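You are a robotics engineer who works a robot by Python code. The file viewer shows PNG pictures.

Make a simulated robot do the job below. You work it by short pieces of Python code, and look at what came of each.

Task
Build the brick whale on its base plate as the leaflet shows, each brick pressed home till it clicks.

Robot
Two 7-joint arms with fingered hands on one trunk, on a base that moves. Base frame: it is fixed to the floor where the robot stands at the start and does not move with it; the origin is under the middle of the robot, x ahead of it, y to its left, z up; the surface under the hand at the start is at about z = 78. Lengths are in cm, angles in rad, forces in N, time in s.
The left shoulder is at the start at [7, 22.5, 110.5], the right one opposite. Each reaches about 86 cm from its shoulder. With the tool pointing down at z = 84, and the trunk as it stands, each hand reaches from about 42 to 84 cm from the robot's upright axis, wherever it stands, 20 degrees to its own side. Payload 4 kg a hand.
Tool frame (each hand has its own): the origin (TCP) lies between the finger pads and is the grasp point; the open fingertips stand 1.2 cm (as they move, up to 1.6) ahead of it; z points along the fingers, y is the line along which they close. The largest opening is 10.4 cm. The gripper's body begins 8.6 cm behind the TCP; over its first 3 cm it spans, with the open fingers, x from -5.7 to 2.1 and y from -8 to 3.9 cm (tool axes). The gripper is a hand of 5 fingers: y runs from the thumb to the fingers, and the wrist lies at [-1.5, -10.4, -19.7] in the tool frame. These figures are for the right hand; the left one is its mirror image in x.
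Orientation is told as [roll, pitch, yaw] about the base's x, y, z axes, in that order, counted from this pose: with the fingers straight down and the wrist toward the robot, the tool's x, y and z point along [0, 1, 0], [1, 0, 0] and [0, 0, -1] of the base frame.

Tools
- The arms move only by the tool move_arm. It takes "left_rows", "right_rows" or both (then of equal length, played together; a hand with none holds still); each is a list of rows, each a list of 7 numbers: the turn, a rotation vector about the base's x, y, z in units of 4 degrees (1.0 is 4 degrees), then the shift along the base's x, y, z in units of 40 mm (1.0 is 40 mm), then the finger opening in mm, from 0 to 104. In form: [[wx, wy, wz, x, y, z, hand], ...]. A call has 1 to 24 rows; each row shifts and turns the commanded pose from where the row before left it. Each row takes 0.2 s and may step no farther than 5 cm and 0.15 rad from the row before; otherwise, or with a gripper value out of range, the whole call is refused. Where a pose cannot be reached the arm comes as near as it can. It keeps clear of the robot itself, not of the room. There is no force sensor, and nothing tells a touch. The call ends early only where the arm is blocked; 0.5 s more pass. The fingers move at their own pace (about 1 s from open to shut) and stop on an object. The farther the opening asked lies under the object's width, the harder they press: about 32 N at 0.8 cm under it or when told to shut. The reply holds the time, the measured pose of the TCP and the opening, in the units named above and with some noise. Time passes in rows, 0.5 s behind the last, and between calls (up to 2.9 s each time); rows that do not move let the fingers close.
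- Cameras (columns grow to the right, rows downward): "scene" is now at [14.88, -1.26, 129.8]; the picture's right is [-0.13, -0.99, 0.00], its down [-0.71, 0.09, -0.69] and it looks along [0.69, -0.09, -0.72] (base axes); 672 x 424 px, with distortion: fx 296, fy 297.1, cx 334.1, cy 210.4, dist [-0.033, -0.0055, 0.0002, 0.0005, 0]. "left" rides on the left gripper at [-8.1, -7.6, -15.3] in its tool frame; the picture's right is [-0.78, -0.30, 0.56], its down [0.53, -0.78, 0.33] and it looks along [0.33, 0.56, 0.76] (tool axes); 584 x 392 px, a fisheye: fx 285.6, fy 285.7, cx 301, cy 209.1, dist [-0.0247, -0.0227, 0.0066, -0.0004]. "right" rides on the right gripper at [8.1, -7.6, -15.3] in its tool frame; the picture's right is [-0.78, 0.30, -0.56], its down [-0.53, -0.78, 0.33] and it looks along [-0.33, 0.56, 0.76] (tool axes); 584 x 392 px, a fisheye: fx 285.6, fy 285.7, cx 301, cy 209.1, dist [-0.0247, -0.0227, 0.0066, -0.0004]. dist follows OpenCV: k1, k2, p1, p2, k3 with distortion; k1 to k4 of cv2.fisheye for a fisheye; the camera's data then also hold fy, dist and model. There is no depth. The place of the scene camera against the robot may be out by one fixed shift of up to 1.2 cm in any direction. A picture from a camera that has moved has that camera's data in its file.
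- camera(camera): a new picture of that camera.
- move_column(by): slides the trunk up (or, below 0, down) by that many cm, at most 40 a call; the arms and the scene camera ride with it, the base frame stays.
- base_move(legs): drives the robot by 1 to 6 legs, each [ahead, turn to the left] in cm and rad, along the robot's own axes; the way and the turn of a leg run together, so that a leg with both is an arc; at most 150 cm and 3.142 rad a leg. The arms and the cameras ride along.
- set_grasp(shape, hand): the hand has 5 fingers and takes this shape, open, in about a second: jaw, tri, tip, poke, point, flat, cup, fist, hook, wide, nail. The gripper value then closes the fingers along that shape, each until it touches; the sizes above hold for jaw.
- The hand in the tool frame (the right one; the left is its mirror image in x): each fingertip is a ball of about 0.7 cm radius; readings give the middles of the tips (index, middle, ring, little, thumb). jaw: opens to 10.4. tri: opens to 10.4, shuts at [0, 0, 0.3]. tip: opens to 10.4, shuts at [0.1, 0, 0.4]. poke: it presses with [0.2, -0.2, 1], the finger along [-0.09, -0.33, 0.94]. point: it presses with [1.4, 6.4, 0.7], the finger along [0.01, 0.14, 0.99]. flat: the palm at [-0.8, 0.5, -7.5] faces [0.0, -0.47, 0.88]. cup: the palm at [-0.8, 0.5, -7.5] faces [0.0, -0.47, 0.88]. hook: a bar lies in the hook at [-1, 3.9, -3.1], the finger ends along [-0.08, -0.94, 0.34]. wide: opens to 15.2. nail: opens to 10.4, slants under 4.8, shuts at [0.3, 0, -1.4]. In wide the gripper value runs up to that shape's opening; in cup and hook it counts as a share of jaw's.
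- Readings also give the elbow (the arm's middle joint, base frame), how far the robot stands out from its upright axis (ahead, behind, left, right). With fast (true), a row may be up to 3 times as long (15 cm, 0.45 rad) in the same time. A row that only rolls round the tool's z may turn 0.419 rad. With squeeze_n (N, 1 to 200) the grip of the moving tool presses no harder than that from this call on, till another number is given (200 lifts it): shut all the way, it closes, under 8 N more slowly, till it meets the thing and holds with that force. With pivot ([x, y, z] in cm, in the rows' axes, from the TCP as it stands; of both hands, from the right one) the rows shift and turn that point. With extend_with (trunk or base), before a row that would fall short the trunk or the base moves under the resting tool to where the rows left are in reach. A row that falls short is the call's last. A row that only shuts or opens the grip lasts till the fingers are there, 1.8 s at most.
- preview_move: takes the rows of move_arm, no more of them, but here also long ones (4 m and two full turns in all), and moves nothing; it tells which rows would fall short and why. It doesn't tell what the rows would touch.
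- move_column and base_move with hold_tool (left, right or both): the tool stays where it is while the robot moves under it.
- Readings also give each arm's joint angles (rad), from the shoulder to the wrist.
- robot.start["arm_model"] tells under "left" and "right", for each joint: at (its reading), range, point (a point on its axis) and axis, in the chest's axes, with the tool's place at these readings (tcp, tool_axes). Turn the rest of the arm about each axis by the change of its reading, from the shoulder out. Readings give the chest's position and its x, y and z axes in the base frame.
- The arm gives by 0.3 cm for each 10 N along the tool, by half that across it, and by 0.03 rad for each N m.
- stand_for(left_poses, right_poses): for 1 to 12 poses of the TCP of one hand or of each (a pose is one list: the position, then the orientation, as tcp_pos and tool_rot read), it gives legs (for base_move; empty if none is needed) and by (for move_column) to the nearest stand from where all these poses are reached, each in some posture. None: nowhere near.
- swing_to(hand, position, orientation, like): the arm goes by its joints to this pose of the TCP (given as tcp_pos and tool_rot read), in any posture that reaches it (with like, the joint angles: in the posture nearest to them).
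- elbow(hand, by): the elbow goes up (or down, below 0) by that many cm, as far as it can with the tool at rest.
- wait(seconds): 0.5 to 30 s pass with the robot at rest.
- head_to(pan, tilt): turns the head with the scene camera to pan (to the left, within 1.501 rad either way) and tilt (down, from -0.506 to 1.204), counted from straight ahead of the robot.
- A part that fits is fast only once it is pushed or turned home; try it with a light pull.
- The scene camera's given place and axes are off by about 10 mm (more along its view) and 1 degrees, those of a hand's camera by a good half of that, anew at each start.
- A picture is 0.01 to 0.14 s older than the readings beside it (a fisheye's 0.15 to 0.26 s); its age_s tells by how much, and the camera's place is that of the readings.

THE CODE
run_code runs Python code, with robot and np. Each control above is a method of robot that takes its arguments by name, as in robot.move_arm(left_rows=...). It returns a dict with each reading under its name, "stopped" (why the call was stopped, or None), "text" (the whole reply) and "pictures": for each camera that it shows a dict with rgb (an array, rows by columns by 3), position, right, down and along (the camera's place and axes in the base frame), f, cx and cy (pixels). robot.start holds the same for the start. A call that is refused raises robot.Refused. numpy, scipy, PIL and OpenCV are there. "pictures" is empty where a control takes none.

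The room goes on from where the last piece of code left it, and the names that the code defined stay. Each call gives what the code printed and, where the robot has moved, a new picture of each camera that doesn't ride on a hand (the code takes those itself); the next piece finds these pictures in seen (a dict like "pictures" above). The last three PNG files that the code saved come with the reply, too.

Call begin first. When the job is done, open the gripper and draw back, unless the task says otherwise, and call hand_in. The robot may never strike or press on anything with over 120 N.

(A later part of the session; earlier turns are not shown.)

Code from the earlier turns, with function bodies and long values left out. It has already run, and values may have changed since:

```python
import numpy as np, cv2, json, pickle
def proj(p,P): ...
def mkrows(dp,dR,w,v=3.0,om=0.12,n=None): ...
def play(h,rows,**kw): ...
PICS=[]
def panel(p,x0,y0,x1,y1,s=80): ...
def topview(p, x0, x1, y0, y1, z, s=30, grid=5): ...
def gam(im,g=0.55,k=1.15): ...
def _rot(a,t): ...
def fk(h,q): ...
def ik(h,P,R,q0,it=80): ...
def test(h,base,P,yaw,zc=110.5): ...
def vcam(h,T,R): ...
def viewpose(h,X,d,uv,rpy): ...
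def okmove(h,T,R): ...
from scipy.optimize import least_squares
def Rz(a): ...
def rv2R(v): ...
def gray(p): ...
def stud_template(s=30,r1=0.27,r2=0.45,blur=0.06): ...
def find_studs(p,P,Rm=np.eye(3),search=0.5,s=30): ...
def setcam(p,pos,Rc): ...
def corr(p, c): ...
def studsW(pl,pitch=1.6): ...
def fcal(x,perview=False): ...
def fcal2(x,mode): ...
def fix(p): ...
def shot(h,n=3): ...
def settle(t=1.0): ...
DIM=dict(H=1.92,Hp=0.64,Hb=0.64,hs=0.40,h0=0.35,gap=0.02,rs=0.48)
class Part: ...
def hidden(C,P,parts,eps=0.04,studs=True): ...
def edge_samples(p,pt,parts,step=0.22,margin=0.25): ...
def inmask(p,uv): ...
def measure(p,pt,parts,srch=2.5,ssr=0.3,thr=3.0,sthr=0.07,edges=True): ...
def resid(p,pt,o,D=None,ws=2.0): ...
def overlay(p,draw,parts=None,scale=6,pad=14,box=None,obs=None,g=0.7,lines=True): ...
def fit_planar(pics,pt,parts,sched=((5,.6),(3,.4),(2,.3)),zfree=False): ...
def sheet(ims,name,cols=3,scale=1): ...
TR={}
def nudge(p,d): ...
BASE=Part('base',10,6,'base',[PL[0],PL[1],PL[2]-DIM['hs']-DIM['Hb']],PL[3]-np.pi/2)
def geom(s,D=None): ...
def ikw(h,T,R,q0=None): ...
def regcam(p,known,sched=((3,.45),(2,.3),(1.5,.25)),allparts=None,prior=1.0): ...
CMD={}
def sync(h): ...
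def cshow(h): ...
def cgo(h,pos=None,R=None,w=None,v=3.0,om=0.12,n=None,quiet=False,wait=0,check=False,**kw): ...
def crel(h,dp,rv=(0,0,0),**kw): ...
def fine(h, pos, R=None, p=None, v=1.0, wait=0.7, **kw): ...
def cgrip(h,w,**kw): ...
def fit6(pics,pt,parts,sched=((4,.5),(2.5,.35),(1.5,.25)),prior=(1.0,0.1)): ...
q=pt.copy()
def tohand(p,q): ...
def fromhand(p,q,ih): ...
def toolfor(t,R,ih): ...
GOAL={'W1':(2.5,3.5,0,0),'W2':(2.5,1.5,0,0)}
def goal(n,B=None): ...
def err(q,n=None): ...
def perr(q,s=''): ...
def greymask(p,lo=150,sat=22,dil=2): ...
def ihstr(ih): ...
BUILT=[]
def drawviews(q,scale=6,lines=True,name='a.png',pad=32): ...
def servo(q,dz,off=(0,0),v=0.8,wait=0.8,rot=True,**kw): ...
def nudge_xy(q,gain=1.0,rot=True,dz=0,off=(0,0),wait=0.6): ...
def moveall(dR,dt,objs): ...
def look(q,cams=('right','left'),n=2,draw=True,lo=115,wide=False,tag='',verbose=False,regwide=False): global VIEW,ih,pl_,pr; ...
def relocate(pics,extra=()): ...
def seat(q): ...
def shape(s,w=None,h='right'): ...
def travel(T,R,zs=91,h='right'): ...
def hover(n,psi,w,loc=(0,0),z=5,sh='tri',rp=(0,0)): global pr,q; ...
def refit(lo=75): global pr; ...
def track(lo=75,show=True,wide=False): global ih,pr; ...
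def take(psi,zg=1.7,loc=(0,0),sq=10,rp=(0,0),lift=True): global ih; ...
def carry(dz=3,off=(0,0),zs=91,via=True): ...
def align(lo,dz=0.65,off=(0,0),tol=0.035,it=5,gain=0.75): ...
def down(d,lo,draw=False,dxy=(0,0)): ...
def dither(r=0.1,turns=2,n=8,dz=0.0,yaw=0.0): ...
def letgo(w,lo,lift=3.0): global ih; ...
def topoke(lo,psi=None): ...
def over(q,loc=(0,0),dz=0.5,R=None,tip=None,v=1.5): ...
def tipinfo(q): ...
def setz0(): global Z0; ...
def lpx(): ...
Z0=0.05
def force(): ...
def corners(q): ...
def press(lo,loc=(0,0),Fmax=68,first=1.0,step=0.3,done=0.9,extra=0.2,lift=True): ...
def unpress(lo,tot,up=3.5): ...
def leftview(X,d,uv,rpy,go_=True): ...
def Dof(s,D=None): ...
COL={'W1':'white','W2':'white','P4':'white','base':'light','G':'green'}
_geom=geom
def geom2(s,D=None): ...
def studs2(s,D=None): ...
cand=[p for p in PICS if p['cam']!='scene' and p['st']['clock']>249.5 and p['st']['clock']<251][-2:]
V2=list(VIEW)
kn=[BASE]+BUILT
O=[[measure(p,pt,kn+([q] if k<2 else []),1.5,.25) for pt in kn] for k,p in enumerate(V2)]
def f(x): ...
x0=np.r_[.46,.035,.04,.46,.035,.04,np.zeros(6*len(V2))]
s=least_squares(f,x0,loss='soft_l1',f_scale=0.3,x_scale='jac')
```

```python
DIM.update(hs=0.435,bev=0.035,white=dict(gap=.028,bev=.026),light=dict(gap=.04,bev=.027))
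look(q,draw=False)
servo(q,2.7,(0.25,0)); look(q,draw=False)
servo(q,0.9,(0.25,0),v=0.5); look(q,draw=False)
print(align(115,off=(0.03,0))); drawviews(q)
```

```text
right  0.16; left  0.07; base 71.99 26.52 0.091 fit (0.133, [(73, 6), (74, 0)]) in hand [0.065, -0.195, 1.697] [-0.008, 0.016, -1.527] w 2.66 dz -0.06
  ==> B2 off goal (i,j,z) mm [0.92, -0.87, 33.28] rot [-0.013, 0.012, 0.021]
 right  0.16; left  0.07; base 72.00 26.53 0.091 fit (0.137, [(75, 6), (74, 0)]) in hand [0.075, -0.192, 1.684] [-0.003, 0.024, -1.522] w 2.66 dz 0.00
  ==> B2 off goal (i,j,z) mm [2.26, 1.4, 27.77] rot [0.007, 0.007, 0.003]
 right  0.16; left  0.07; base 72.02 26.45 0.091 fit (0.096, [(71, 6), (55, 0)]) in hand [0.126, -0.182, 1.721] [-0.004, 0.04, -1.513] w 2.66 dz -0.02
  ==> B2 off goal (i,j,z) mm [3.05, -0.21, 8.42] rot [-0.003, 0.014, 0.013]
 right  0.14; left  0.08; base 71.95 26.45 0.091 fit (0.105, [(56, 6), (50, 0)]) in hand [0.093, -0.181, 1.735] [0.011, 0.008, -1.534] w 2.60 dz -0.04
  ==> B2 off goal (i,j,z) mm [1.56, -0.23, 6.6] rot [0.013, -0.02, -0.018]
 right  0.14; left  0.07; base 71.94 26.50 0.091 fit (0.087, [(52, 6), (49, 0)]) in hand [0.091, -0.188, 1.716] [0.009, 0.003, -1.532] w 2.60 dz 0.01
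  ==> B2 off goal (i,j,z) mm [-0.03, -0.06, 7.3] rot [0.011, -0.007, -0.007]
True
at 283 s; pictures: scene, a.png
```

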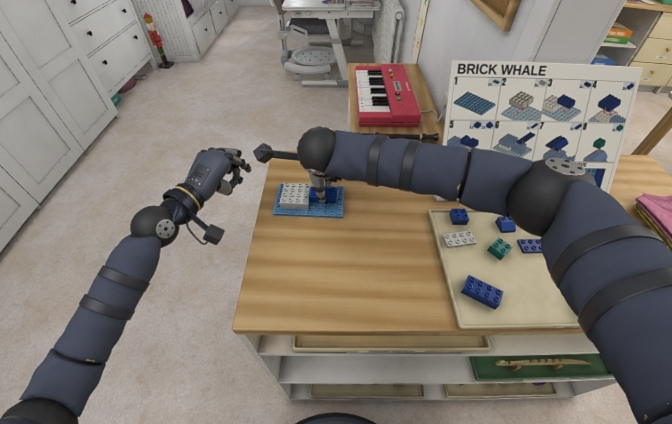

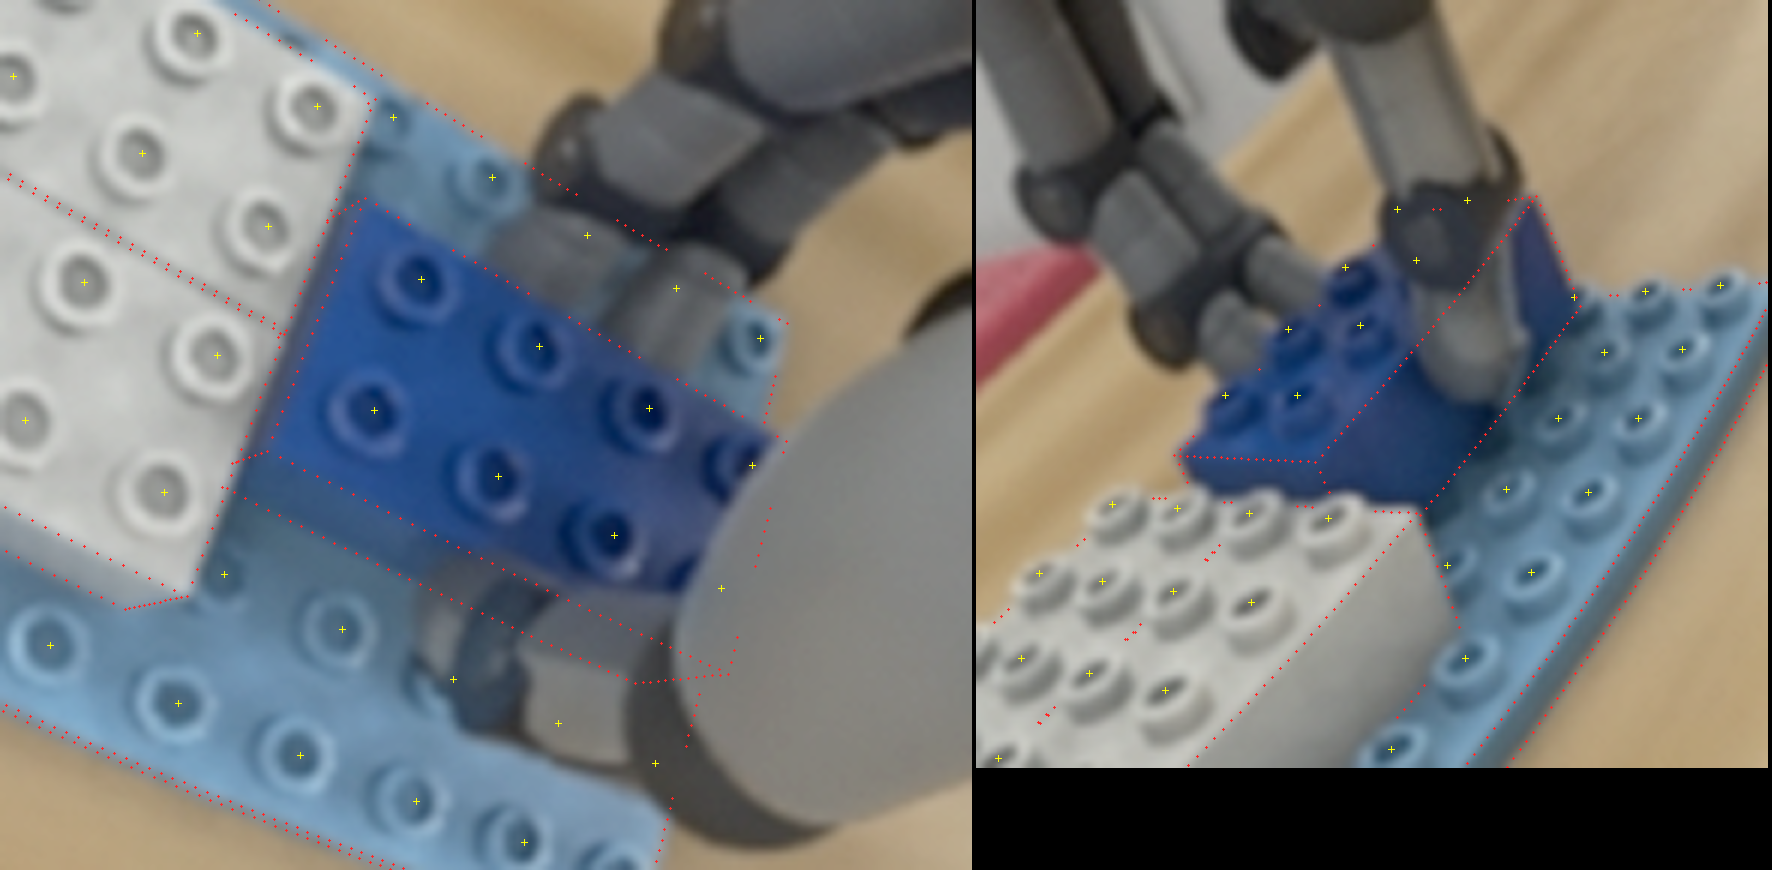

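```python
setz0(); print(Z0)
down(0.3,115); down(0.2,115,True)
```

```text
0.010917607354670622
 right  0.15; left  0.08; base 72.01 26.52 0.091 fit (0.171, [(49, 6), (43, 3)]) in hand [0.168, -0.216, 1.661] [0.019, -0.016, -1.558] w 2.60 dz 0.05
  ==> B2 off goal (i,j,z) mm [-1.08, 0.09, 5.21] rot [0.02, -0.026, -0.032]
 right  0.16; left  0.07; base 71.97 26.43 0.084 fit (0.187, [(50, 6), (46, 1)]) in hand [0.191, -0.218, 1.638] [0.016, -0.001, -1.545] w 2.60 dz 0.11
  ==> B2 off goal (i,j,z) mm [-1.47, -0.45, 4.04] rot [0.017, -0.01, -0.013]
at 286 s; pictures: scene, a.png
```

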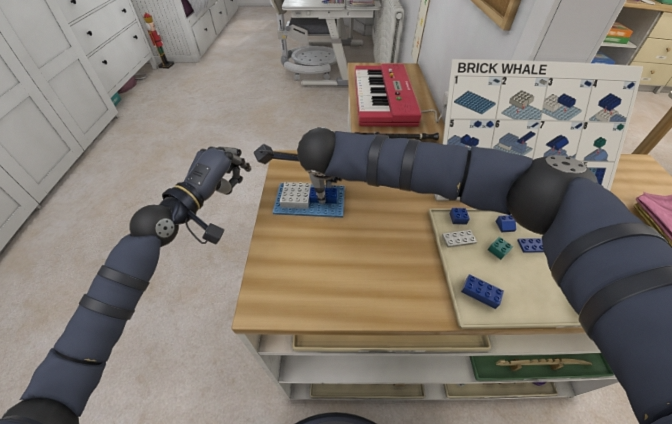

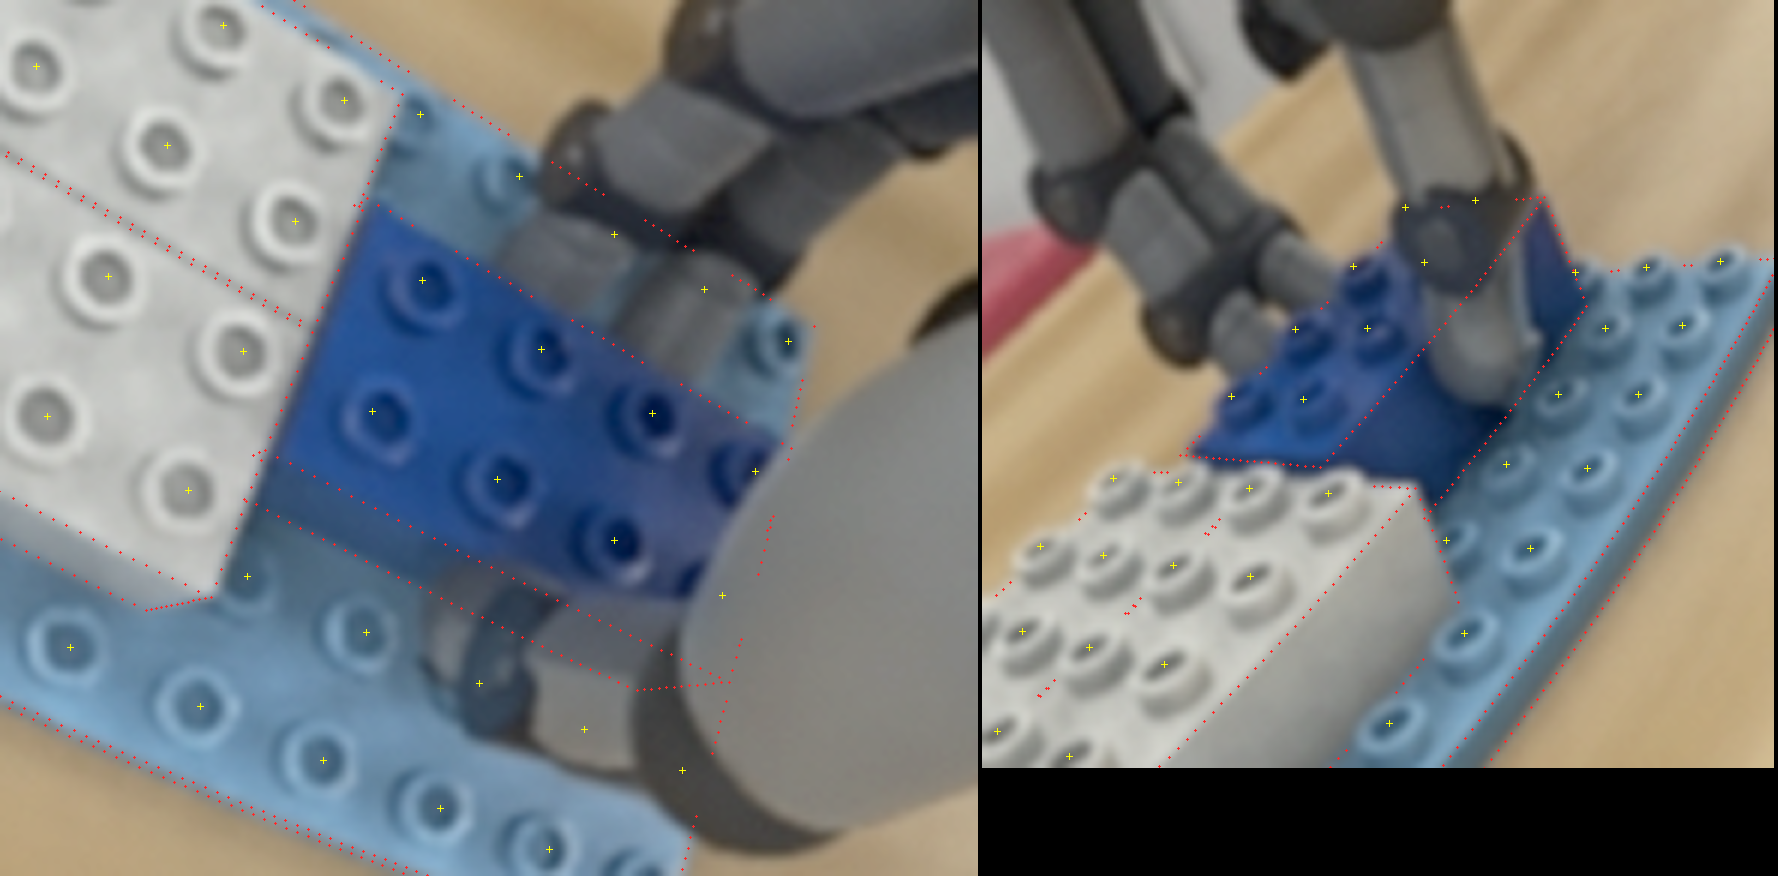

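```python
h18=r'''
_measure0=measure if '_measure0' not in globals() else _measure0
def measure(p,pt,parts,srch=2.5,ssr=0.3,**kw):
    o=_measure0(p,pt,parts,srch,ssr,**kw)
    if len(o['I']) and len(parts)>1:
        key=tuple(np.round(np.r_[p['position'],p['along'],np.ravel([np.r_[z.t,z.R[0]] for z in parts])],5))
        if p.get('_ek')!=key: p['_ek']=key; p['_es']={id(z):edge_samples(p,z,parts,0.25,0.0) for z in parts}
        oth=[p['_es'][id(z)] for z in parts if z is not pt and id(z) in p['_es']]
        U=np.vstack([e[2] for e in oth]); N=np.vstack([e[3] for e in oth])
        if len(U):
            V,E,pl=pt.geom(); uv=proj(p,pt.W(V[E[o['I'],0]]*(1-o['A'][:,None])+V[E[o['I'],1]]*o['A'][:,None]))
            bad=((np.linalg.norm(uv[:,None]-U[None],axis=2)<max(3.5,srch+1))&(np.abs(o['N']@N.T)>0.7)).any(1)
            for k in('I','A','uv','N','w'): o[k]=o[k][~bad]
    o['c']=srch/4
    return o
def rob(r,c): return np.sign(r)*c*np.sqrt(np.log1p((r/c)**2))
def resid(p,pt,o,D=None,ws=3.0):
    V,E,pl=pt.geom(D); r=[]; c=o.get('c',0.5)
    if len(o['I']):
        L=V[E[o['I'],0]]*(1-o['A'][:,None])+V[E[o['I'],1]]*o['A'][:,None]
        r.append(rob(((proj(p,pt.W(L))-o['uv'])*o['N']).sum(1),c)*o['w'])
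    if len(o['K']):
        d=proj(p,pt.W(pt.studs(D)[o['K']]))-o['suv']; n=np.linalg.norm(d,axis=1)+1e-9
        r.append(ws*(d*(rob(n,1.5*c)/n)[:,None]).ravel())
    return np.concatenate(r) if r else np.zeros(0)
def regcam(p,known,sched=((3,.45),(2,.3),(1.5,.25)),allparts=None,prior=1.0):
    d=np.zeros(6); allparts=allparts or known
    for sr,ss in sched:
        q=nudge(p,d); O=[measure(q,pt,allparts,sr,ss) for pt in known]
        def f(x):
            q=nudge(p,x); return np.concatenate([resid(q,pt,o) for pt,o in zip(known,O)]+[prior*0.5*np.r_[x[:3]/0.1,x[3:5]/0.003,x[5]/0.01]])
        s=least_squares(f,d,x_scale=[.1,.1,.1,.003,.003,.003],max_nfev=15); d=s.x
    return nudge(p,d),d,np.median(np.abs(s.fun))
def fit6(pics,pt,parts,sched=((4,.5),(2.5,.35),(1.5,.25)),prior=(1.0,0.1)):
    t00=pt.t.copy();R00=pt.R.copy(); x=np.zeros(6)
    for sr,ss in sched:
        O=[measure(p,pt,parts,sr,ss) for p in pics]
        def f(x):
            pt.t=t00+x[:3]; pt.R=rv2R(x[3:])@R00
            return np.concatenate([resid(p,pt,o) for p,o in zip(pics,O)]+[0.3*np.r_[x[:3]/prior[0],x[3:]/prior[1]]])
        s=least_squares(f,x,x_scale=[.1,.1,.1,.03,.03,.03],max_nfev=20); x=s.x; f(x)
    pt.O=O
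    return round(float(np.median(np.abs(s.fun))),3),[(len(o['I']),len(o['K'])) for o in O]
def fit_planar(pics,pt,parts,sched=((5,.6),(3,.4),(2,.3)),zfree=False):
    for sr,ss in sched:
        O=[measure(p,pt,parts,sr,ss) for p in pics]; t0=pt.t.copy();R0_=pt.R.copy()
        def f(x):
            pt.t=t0+[x[0],x[1],x[3] if zfree else 0]; pt.R=Rz(x[2])@R0_
            return np.concatenate([resid(p,pt,o) for p,o in zip(pics,O)]+[x*0.01])
        s=least_squares(f,np.zeros(4)); f(s.x)
    return round(float(np.median(np.abs(s.fun))),3),len(s.fun)
'''
open('h18.py','w').write(h18); exec(h18)
import time; t0=time.time(); look(q,verbose=True); print(time.time()-t0); look(q,verbose=True)
```

```text
right [0.0, -0.0, -0.03, -0.22, 0.17, -0.08] 0.13; left [-0.04, -0.01, 0.15, 0.21, -0.14, 0.18] 0.07; base 71.97 26.42 0.083 fit (0.11, [(36, 6), (45, 0)]) in hand [0.09, -0.182, 1.695] [0.003, 0.018, -1.529] w 2.60 dz 0.11
  ==> B2 off goal (i,j,z) mm [-0.43, -0.07, 3.51] rot [0.006, 0.009, 0.003]
8.306803703308105
 right [0.0, -0.0, -0.03, -0.23, 0.19, -0.13] 0.13; left [-0.03, -0.01, 0.14, 0.21, -0.14, 0.13] 0.07; base 71.97 26.42 0.084 fit (0.131, [(36, 6), (49, 0)]) in hand [0.082, -0.183, 1.703] [0.002, 0.016, -1.53] w 2.60 dz 0.11
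  ==> B2 off goal (i,j,z) mm [-0.35, -0.08, 3.42] rot [0.005, 0.008, 0.002]
at 286 s; pictures: a.png
```

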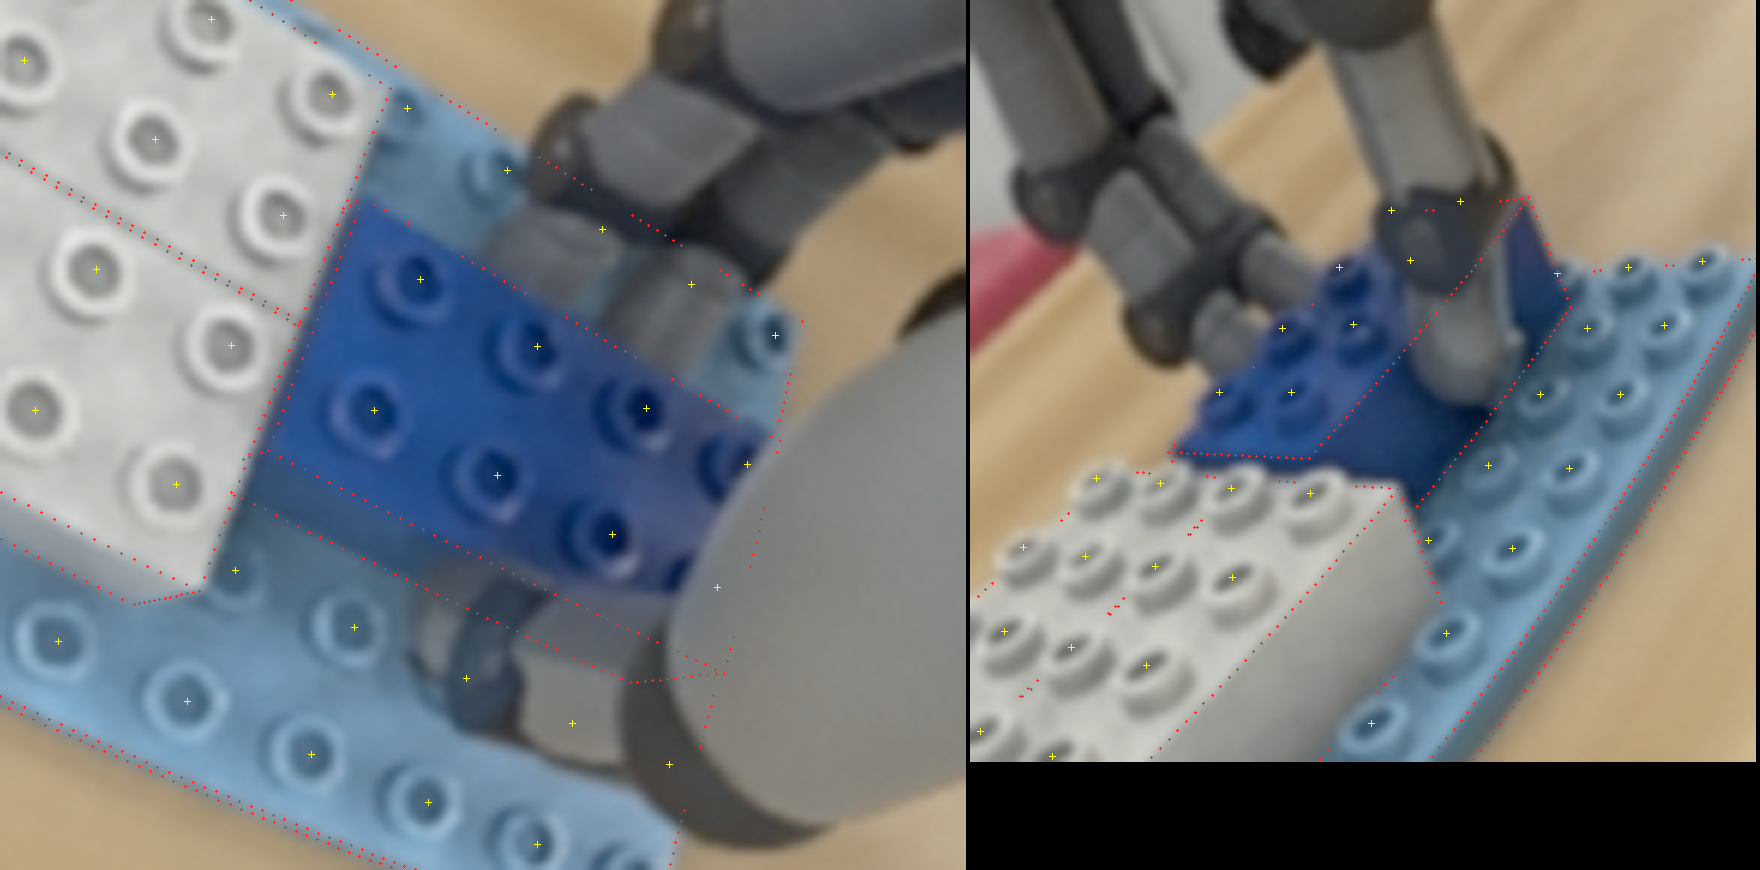

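```python
down(0.45,115)
letgo(52,115); topoke(115)
press(115,lift=False)
```

```text
right  0.12; left  0.07; base 72.05 26.46 0.085 fit (0.13, [(36, 6), (43, 0)]) in hand [0.058, -0.18, 1.637] [0.007, 0.012, -1.531] w 2.60 dz 0.49
  ==> B2 off goal (i,j,z) mm [-0.41, 0.08, 3.41] rot [0.012, 0.004, 0.002]
[[0.82, 3.22, 0.42], [-1.02, 3.33, 0.31], [0.01, -3.4, 0.26]]
width 0.0 [[0.2, 0.17, 0.27], [-0.93, -0.4, -4.71], [-2.52, -0.72, -5.46], [-3.63, -0.81, -6.21], [0.54, -0.27, -4.06]]
 right  0.13; left  0.07; base 72.01 26.46 0.085 fit (0.1, [(77, 7), (65, 0)]) dz 0.01
  ==> B2 off goal (i,j,z) mm [-0.26, -0.04, 3.18] rot [0.001, 0.003, 0.001]
 right  0.14; left  0.07; base 72.01 26.44 0.085 fit (0.113, [(70, 5), (67, 0)]) dz 0.07
  ==> B2 off goal (i,j,z) mm [-0.42, 0.04, 3.15] rot [0.008, 0.009, -0.002]
 right  0.14; left  0.08; base 72.02 26.47 0.085 fit (0.113, [(60, 4), (62, 0)]) dz 0.05
  ==> B2 off goal (i,j,z) mm [-0.41, 0.09, 2.92] rot [0.002, 0.012, 0.001]
   tip in part [ 0.01 -0.11  0.95] tip [0.26, 0.03, 0.34] force ~0 N
 right  0.15; left  0.08; base 71.99 26.42 0.086 fit (0.154, [(55, 4), (56, 0)]) dz 0.60
  ==> B2 off goal (i,j,z) mm [-0.34, 0.26, 2.78] rot [0.013, 0.01, -0.003]
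   tip in part [-0.07 -0.16  0.64] tip [0.29, -0.2, 0.22] force ~18 N
 right  0.15; left  0.07; base 72.00 26.45 0.086 fit (0.111, [(53, 4), (58, 0)]) dz 0.95
  ==> B2 off goal (i,j,z) mm [-0.07, 0.02, 3.07] rot [-0.009, -0.01, -0.002]
   tip in part [-0.03 -0.23  0.53] tip [0.23, -0.15, 0.35] force ~30 N
 right  0.15; left  0.07; base 72.02 26.43 0.085 fit (0.131, [(51, 4), (61, 0)]) dz 1.14
  ==> B2 off goal (i,j,z) mm [-0.49, -0.2, 2.35] rot [-0.1, 0.0, 0.003]
   tip in part [-0.1  -0.3   0.51] tip [0.29, -0.03, 0.31] force ~36 N
 right  0.16; left  0.07; base 72.01 26.50 0.086 fit (0.119, [(51, 4), (57, 0)]) dz 1.46
  ==> B2 off goal (i,j,z) mm [-0.37, -0.11, 2.24] rot [-0.098, -0.005, -0.001]
   tip in part [ 0.06 -0.09  0.59] tip [0.14, 0.14, 0.29] force ~47 N
 right  0.14; left  0.07; base 71.92 26.47 0.085 fit (0.115, [(51, 4), (59, 0)]) dz 1.66
  ==> B2 off goal (i,j,z) mm [-0.63, 0.01, 1.99] rot [-0.085, 0.011, -0.002]
   tip in part [0.05 0.05 0.53] tip [0.18, 0.07, 0.29] force ~54 N
 right  0.14; left  0.06; base 71.97 26.43 0.085 fit (0.107, [(58, 4), (45, 0)]) dz 1.72
  ==> B2 off goal (i,j,z) mm [-0.83, -0.2, 0.73] rot [0.01, 0.013, 0.002]
   tip in part [-0.01 -0.08  0.61] tip [0.31, -0.46, 0.08] force ~56 N
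 right  0.14; left  0.06; base 71.55 26.50 0.083 fit (0.115, [(57, 4), (45, 1)]) dz 1.91
  ==> B2 off goal (i,j,z) mm [-0.01, 0.04, 0.11] rot [0.002, -0.004, 0.002]
   tip in part [-0.11 -0.26  0.72] tip [0.4, -0.69, -0.09] force ~62 N
at 307 s; pictures: scene, a.png, b.png
```

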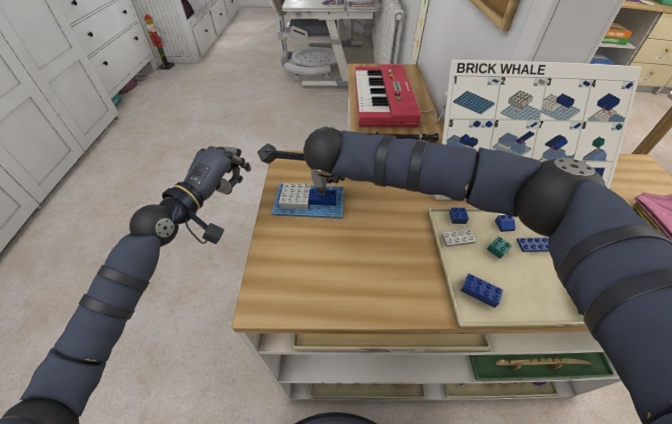

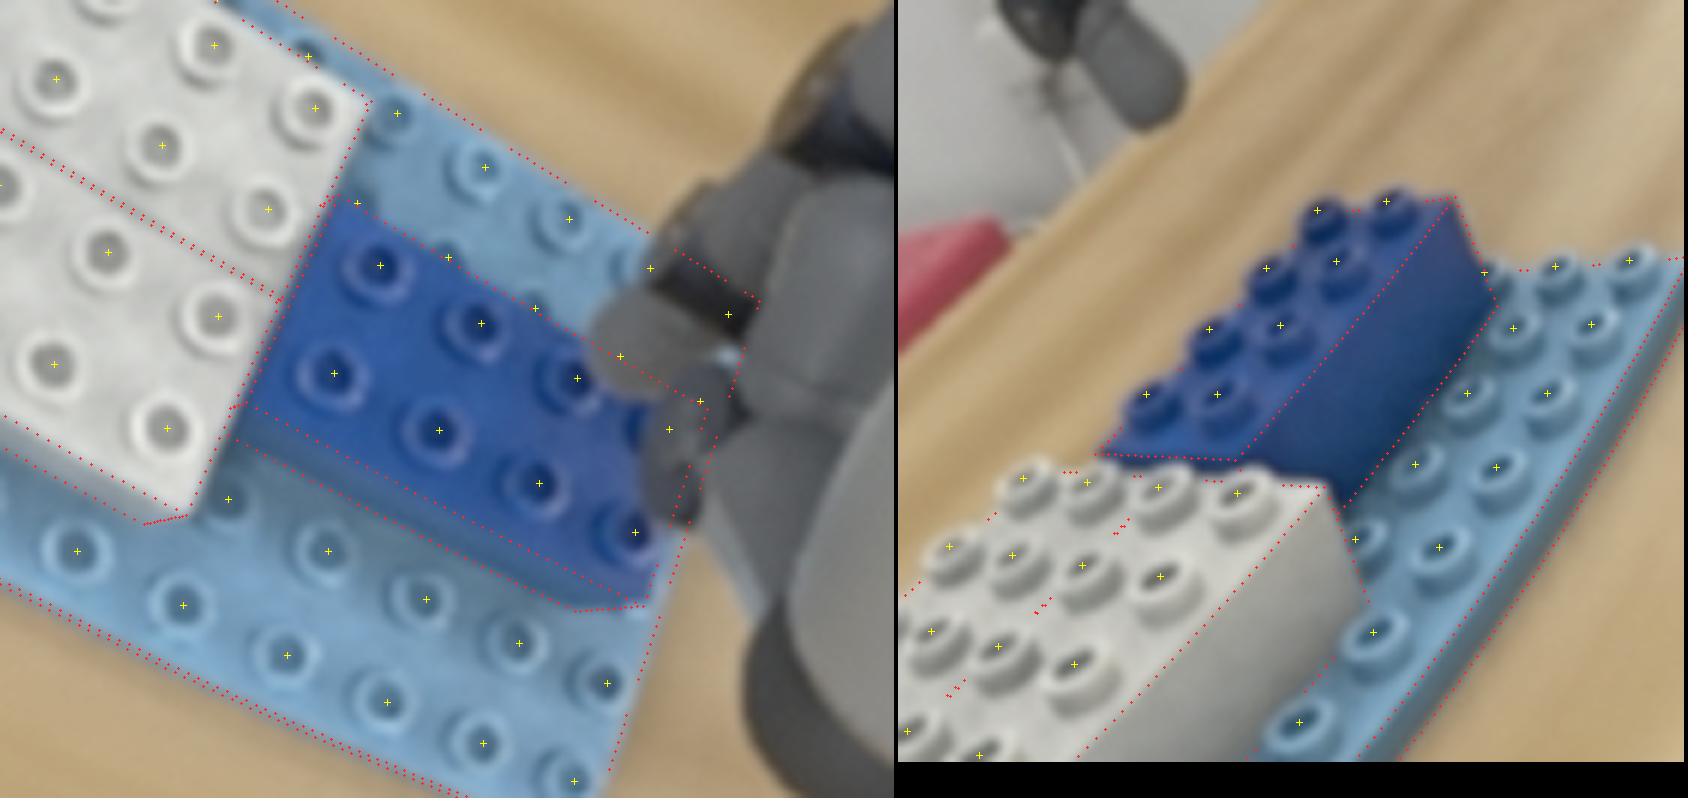

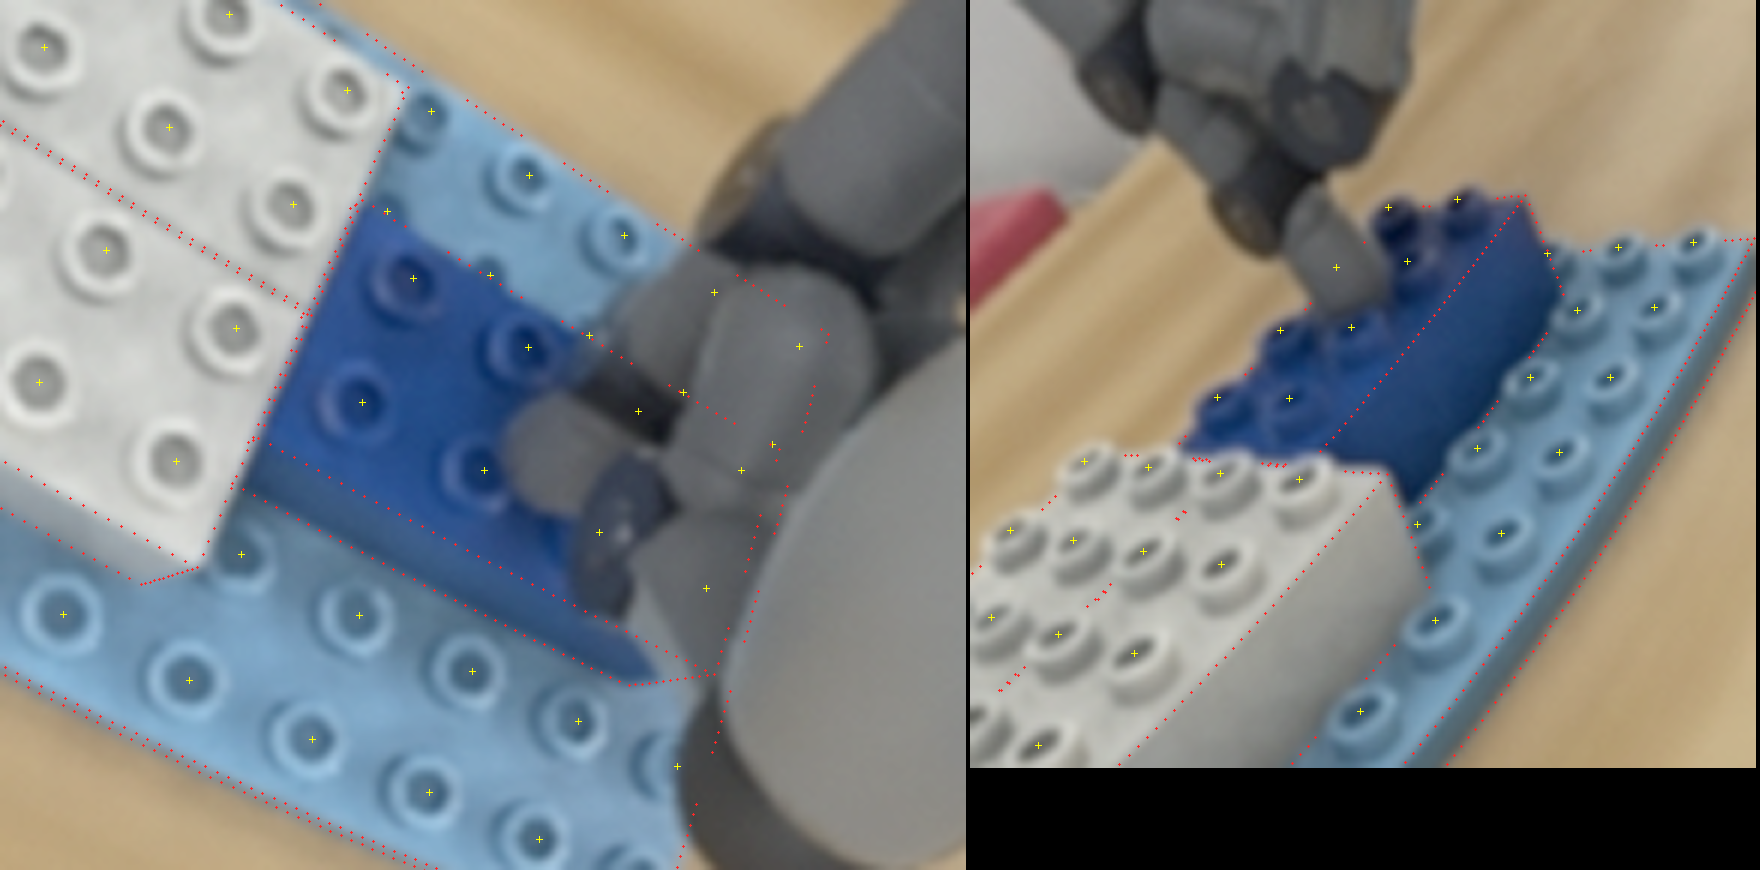

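```python
HOME=np.array([70.33,26.55])
def quick(lo=115):
    relocate([shot('right',1),shot('left',1)],[q]); look(q,lo=lo,draw=False,n=1,regwide=True); tipinfo(q)
crel('right',[0,0,0.8],v=0.1,wait=0.5,quiet=True); quick()
crel('right',[0,0,0.6],v=0.1,wait=0.5,quiet=True); quick()
crel('right',[0,0,0.3],v=0.1,wait=0.5,quiet=True); quick()
```

```text
relocated [0.083, 72.005, 26.555]
 right  0.15; left  0.07; base 72.04 26.56 0.086 fit (0.105, [(50, 4), (45, 1)]) dz 1.38
  ==> B2 off goal (i,j,z) mm [0.0, 0.03, 0.1] rot [0.002, -0.004, -0.001]
   tip in part [-0.01 -0.21  0.61] tip [0.15, 0.13, 0.31] force ~45 N
 relocated [0.086, 72.441, 26.514]
 right  0.15; left  0.08; base 72.53 26.46 0.092 fit (0.101, [(45, 4), (47, 0)]) dz 0.92
  ==> B2 off goal (i,j,z) mm [-0.27, -0.1, 0.42] rot [0.006, 0.001, -0.004]
   tip in part [-0.13  0.03  0.62] tip [0.24, 0.52, 0.4] force ~29 N
 relocated [0.062, 71.434, 26.413]
 right  0.13; left  0.06; base 71.50 26.42 0.072 fit (0.098, [(62, 4), (42, 1)]) dz 0.17
  ==> B2 off goal (i,j,z) mm [0.01, 0.01, 0.05] rot [0.005, -0.003, 0.0]
   tip in part [-0.05 -0.23  0.73] tip [0.39, -0.76, -0.13] force ~4 N
at 314 s; pictures: scene
```

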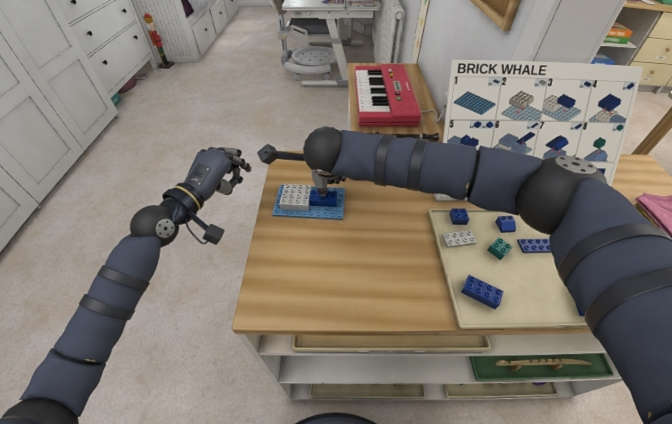

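```python
rows=mkrows([-1.3,0.1,0],np.eye(3),0,v=0.35)+mkrows([0,0,3.5],np.eye(3),0,v=1.8)
play('right',rows); CMD['right']=(CMD['right'][0]+[-1.3,0.1,3.5],CMD['right'][1])
cgrip('right',104); settle(0.5)
relocate([shot('right',1),shot('left',1)],[q]); look(q,regwide=True); print(corners(q))
```

```text
width 0.0 [[0.25, 0.07, 0.37], [-0.93, -0.4, -4.71], [-2.52, -0.72, -5.46], [-3.63, -0.81, -6.21], [0.6, -0.26, -4.1]]
 relocated [0.032, 70.252, 26.57]
 right  0.12; left  0.07; base 70.26 26.56 0.035 fit (0.109, [(82, 7), (53, 3)]) dz -0.08
  ==> B2 off goal (i,j,z) mm [-0.31, -0.05, 0.08] rot [0.001, 0.003, 0.001]
[ 0.16  0.17  0.1   0.12  0.05  0.06 -0.01  0.01]
at 321 s; pictures: scene, a.png
```

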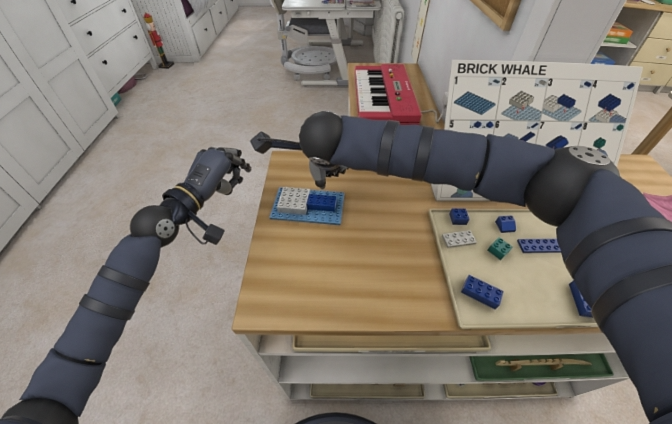

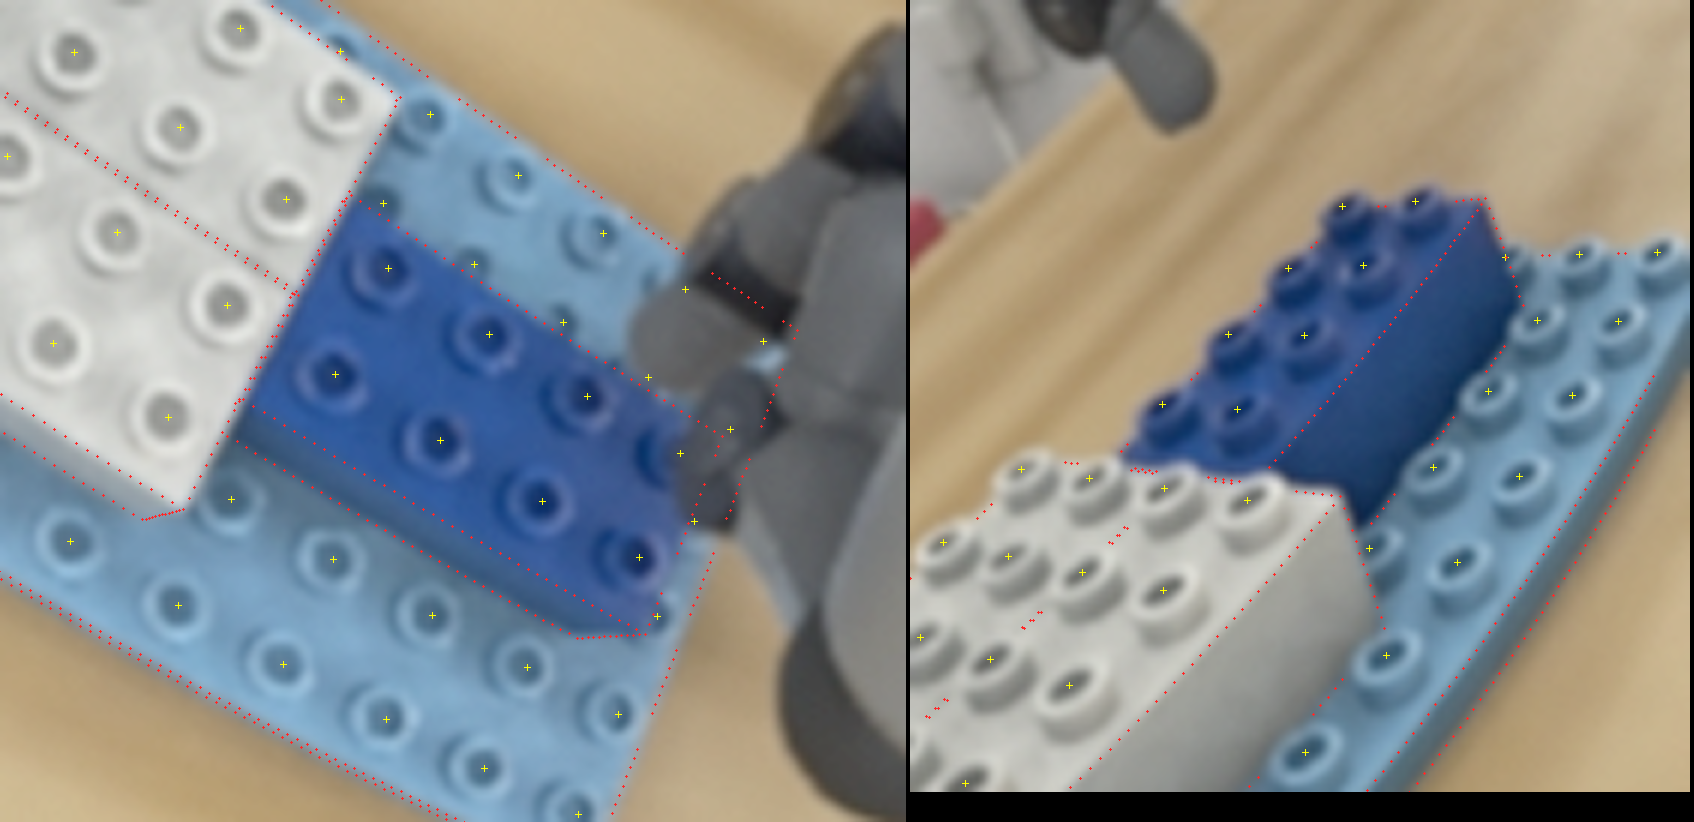

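```python
seat(q); BUILT.append(q)
def topoke(lo,psi=None):
    psi=BASE.yaw()+np.pi/2 if psi is None else psi
    cgo('right',None,[0,0,psi],quiet=True)
    shape('poke',104); settle(0.5)
    relocate([shot('right',1),shot('left',1)],[q]); look(q,lo=lo,regwide=True,n=1)
crel('right',[-4,-8,6],quiet=True)
hover('B3',TR['B3'].yaw()+np.pi/2,52)
take(q.yaw()+np.pi/2)
```

```text
width 5.17 [[0.92, 3.32, 0.39], [-0.9, 3.3, 0.39], [-2.52, -0.72, -5.46], [-3.57, -0.87, -6.22], [-0.01, -3.49, 0.35]]
right at [ 54.68 -28.08  83.83] [0.003, -0.001, 1.542] | off cmd [0.19 0.34 0.3 ] [0.001, 0.003, 0.0] w 5.17 q [1.2, 1.6, -1.5, 1.7, 2.2, -1.3, -1.5]
(0.171, 132) B3 t=[54.494 -28.426 78.534] rpy=[0.000 0.000 -0.030] moved [ 0.01 -0.    0.  ]
(0.203, 131) B3 t=[54.422 -28.482 78.534] rpy=[0.000 0.000 -0.029] moved [-0.07 -0.06  0.  ]
right at [ 54.53 -28.48  80.24] [0.003, -0.001, 1.542] | off cmd [ 0.23  0.18 -0.04] [0.003, 0.008, 0.003] w 5.17 q [1.2, 1.6, -1.5, 1.7, 2.2, -1.2, -1.6]
width 2.89 [[0.85, 1.88, 0.38], [-0.86, 2.09, 0.28], [-2.63, -0.68, -5.66], [-3.57, -0.83, -6.25], [0.0, -2.29, 0.33]]
(0.124, [(66, 6)]) in hand [-0.073, -0.112, 1.703] [-0.005, -0.01, -1.55] w 2.75 [[0.85, 1.88, 0.38], [-0.89, 1.99, 0.28], [0.09, -2.24, 0.31]] B3 t=[54.567 -28.663 78.468] rpy=[-0.005 -0.007 -0.007]
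(0.153, [(70, 6)]) in hand [-0.104, -0.078, 1.741] [-0.0, -0.012, -1.551] w 2.75 [[0.85, 1.88, 0.38], [-0.89, 1.99, 0.28], [0.09, -2.24, 0.31]] B3 t=[54.550 -28.553 83.704] rpy=[0.000 -0.010 -0.009]
at 340 s; pictures: scene, a.png
```

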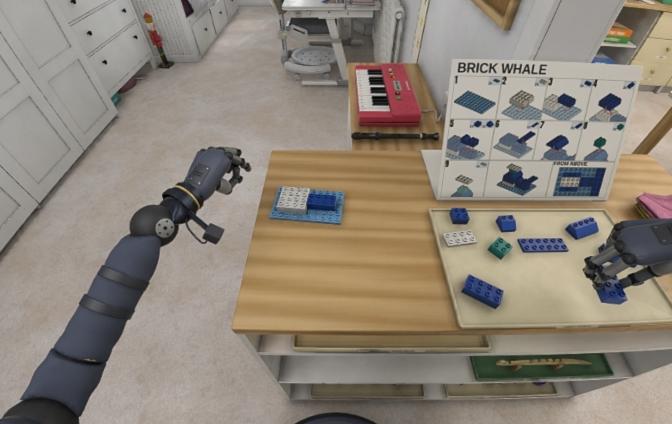

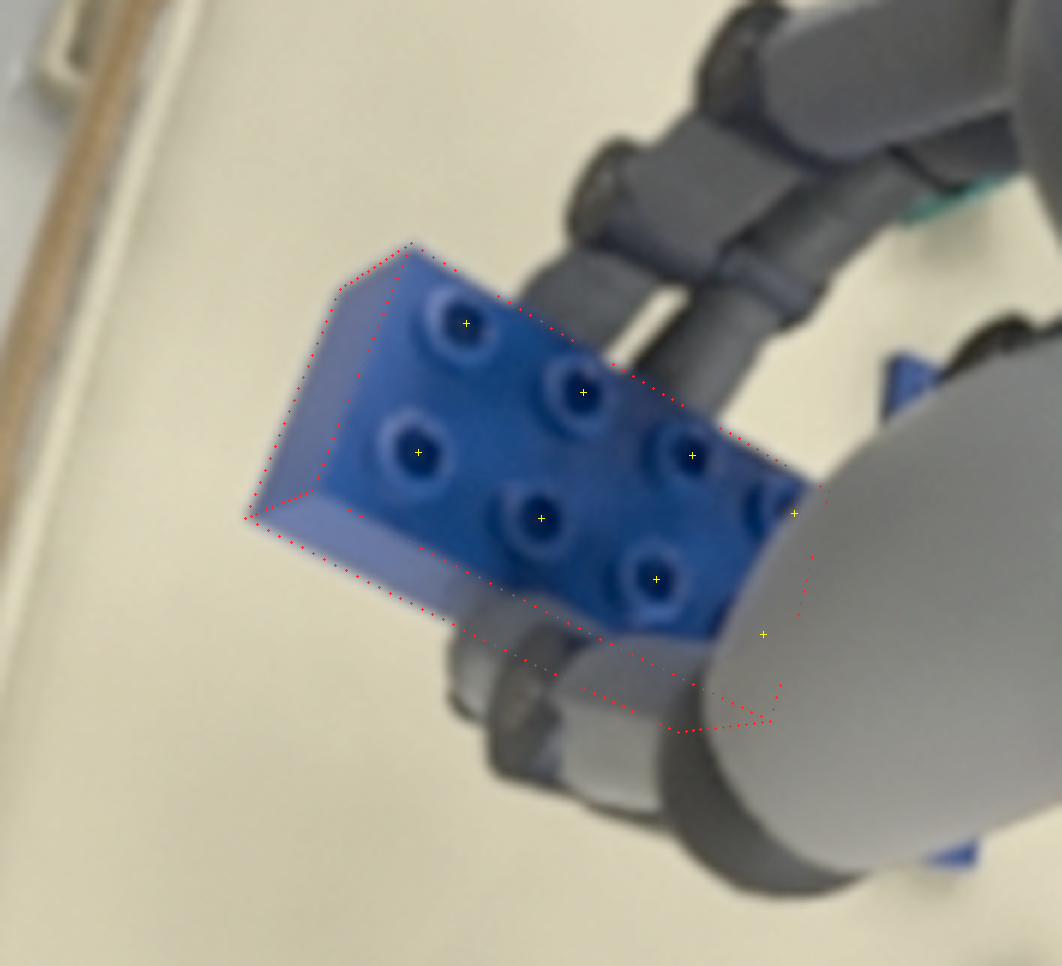

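```python
leftview(np.array([70.3,30,82]),23,(490,225),(0,-0.9,-0.3))
carry(2.5)
look(q,draw=False,n=1)
servo(q,0.9,v=0.5); look(q,draw=False)
print(align(115)); drawviews(q)
```

```text
T [70.64 43.08 88.38] cam [52.28 40.28 91.93] el 26 az 150 wrist [50.12 50.99 92.46] elbow [20.23 55.14 85.12] 0.0 0.72
left at [70.47 43.08 88.27] [-0.002, -0.903, -0.303] | off cmd [-0.17  0.   -0.11] [-0.002, -0.002, -0.005] w 0.0 q [0.2, 0.7, -0.2, 1.8, 1.1, -0.3, -0.4]
tool [70.01 31.43 84.91] [0.01 0.   1.59]
right at [70.27 31.54 84.79] [0.015, 0.0, 1.591] | off cmd [ 0.26  0.11 -0.12] [0.0, 0.003, 0.006] w 2.8 q [1.4, -0.0, -1.4, 0.8, 1.8, -1.1, -0.7]
 right  0.13; left  0.09; base 70.20 26.50 0.036 fit (0.165, [(58, 6), (36, 0)]) in hand [-0.003, -0.117, 1.648] [-0.009, 0.007, -1.545] w 2.80 dz -0.18
  ==> B3 off goal (i,j,z) mm [-1.37, 1.28, 24.1] rot [-0.02, -0.012, 0.009]
 right  0.14; left  0.08; base 70.22 26.49 0.035 fit (0.134, [(45, 6), (30, 2)]) in hand [-0.004, -0.122, 1.65] [-0.011, 0.006, -1.544] w 2.80 dz -0.08
  ==> B3 off goal (i,j,z) mm [0.2, -1.44, 10.02] rot [-0.003, -0.003, 0.001]
 right  0.14; left  0.09; base 70.20 26.49 0.035 fit (0.162, [(55, 6), (39, 3)]) in hand [-0.018, -0.12, 1.636] [-0.009, -0.001, -1.546] w 2.80 dz -0.12
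  ==> B3 off goal (i,j,z) mm [0.24, 0.63, 7.16] rot [0.004, -0.001, -0.001]
 right  0.13; left  0.09; base 70.24 26.50 0.035 fit (0.132, [(46, 6), (43, 3)]) in hand [0.002, -0.112, 1.648] [-0.007, 0.008, -1.544] w 2.80 dz -0.10
  ==> B3 off goal (i,j,z) mm [0.07, -0.5, 6.77] rot [-0.005, -0.0, 0.001]
 right  0.12; left  0.08; base 70.24 26.50 0.035 fit (0.138, [(48, 6), (29, 3)]) in hand [0.002, -0.112, 1.648] [-0.008, 0.008, -1.544] w 2.80 dz -0.09
  ==> B3 off goal (i,j,z) mm [0.09, -0.49, 6.81] rot [-0.005, -0.001, 0.001]
 right  0.11; left  0.09; base 70.25 26.49 0.034 fit (0.131, [(45, 6), (33, 3)]) in hand [-0.005, -0.123, 1.642] [-0.011, 0.005, -1.546] w 2.80 dz -0.13
  ==> B3 off goal (i,j,z) mm [0.07, 0.01, 6.51] rot [-0.001, -0.003, 0.0]
True
at 355 s; pictures: scene, a.png
```

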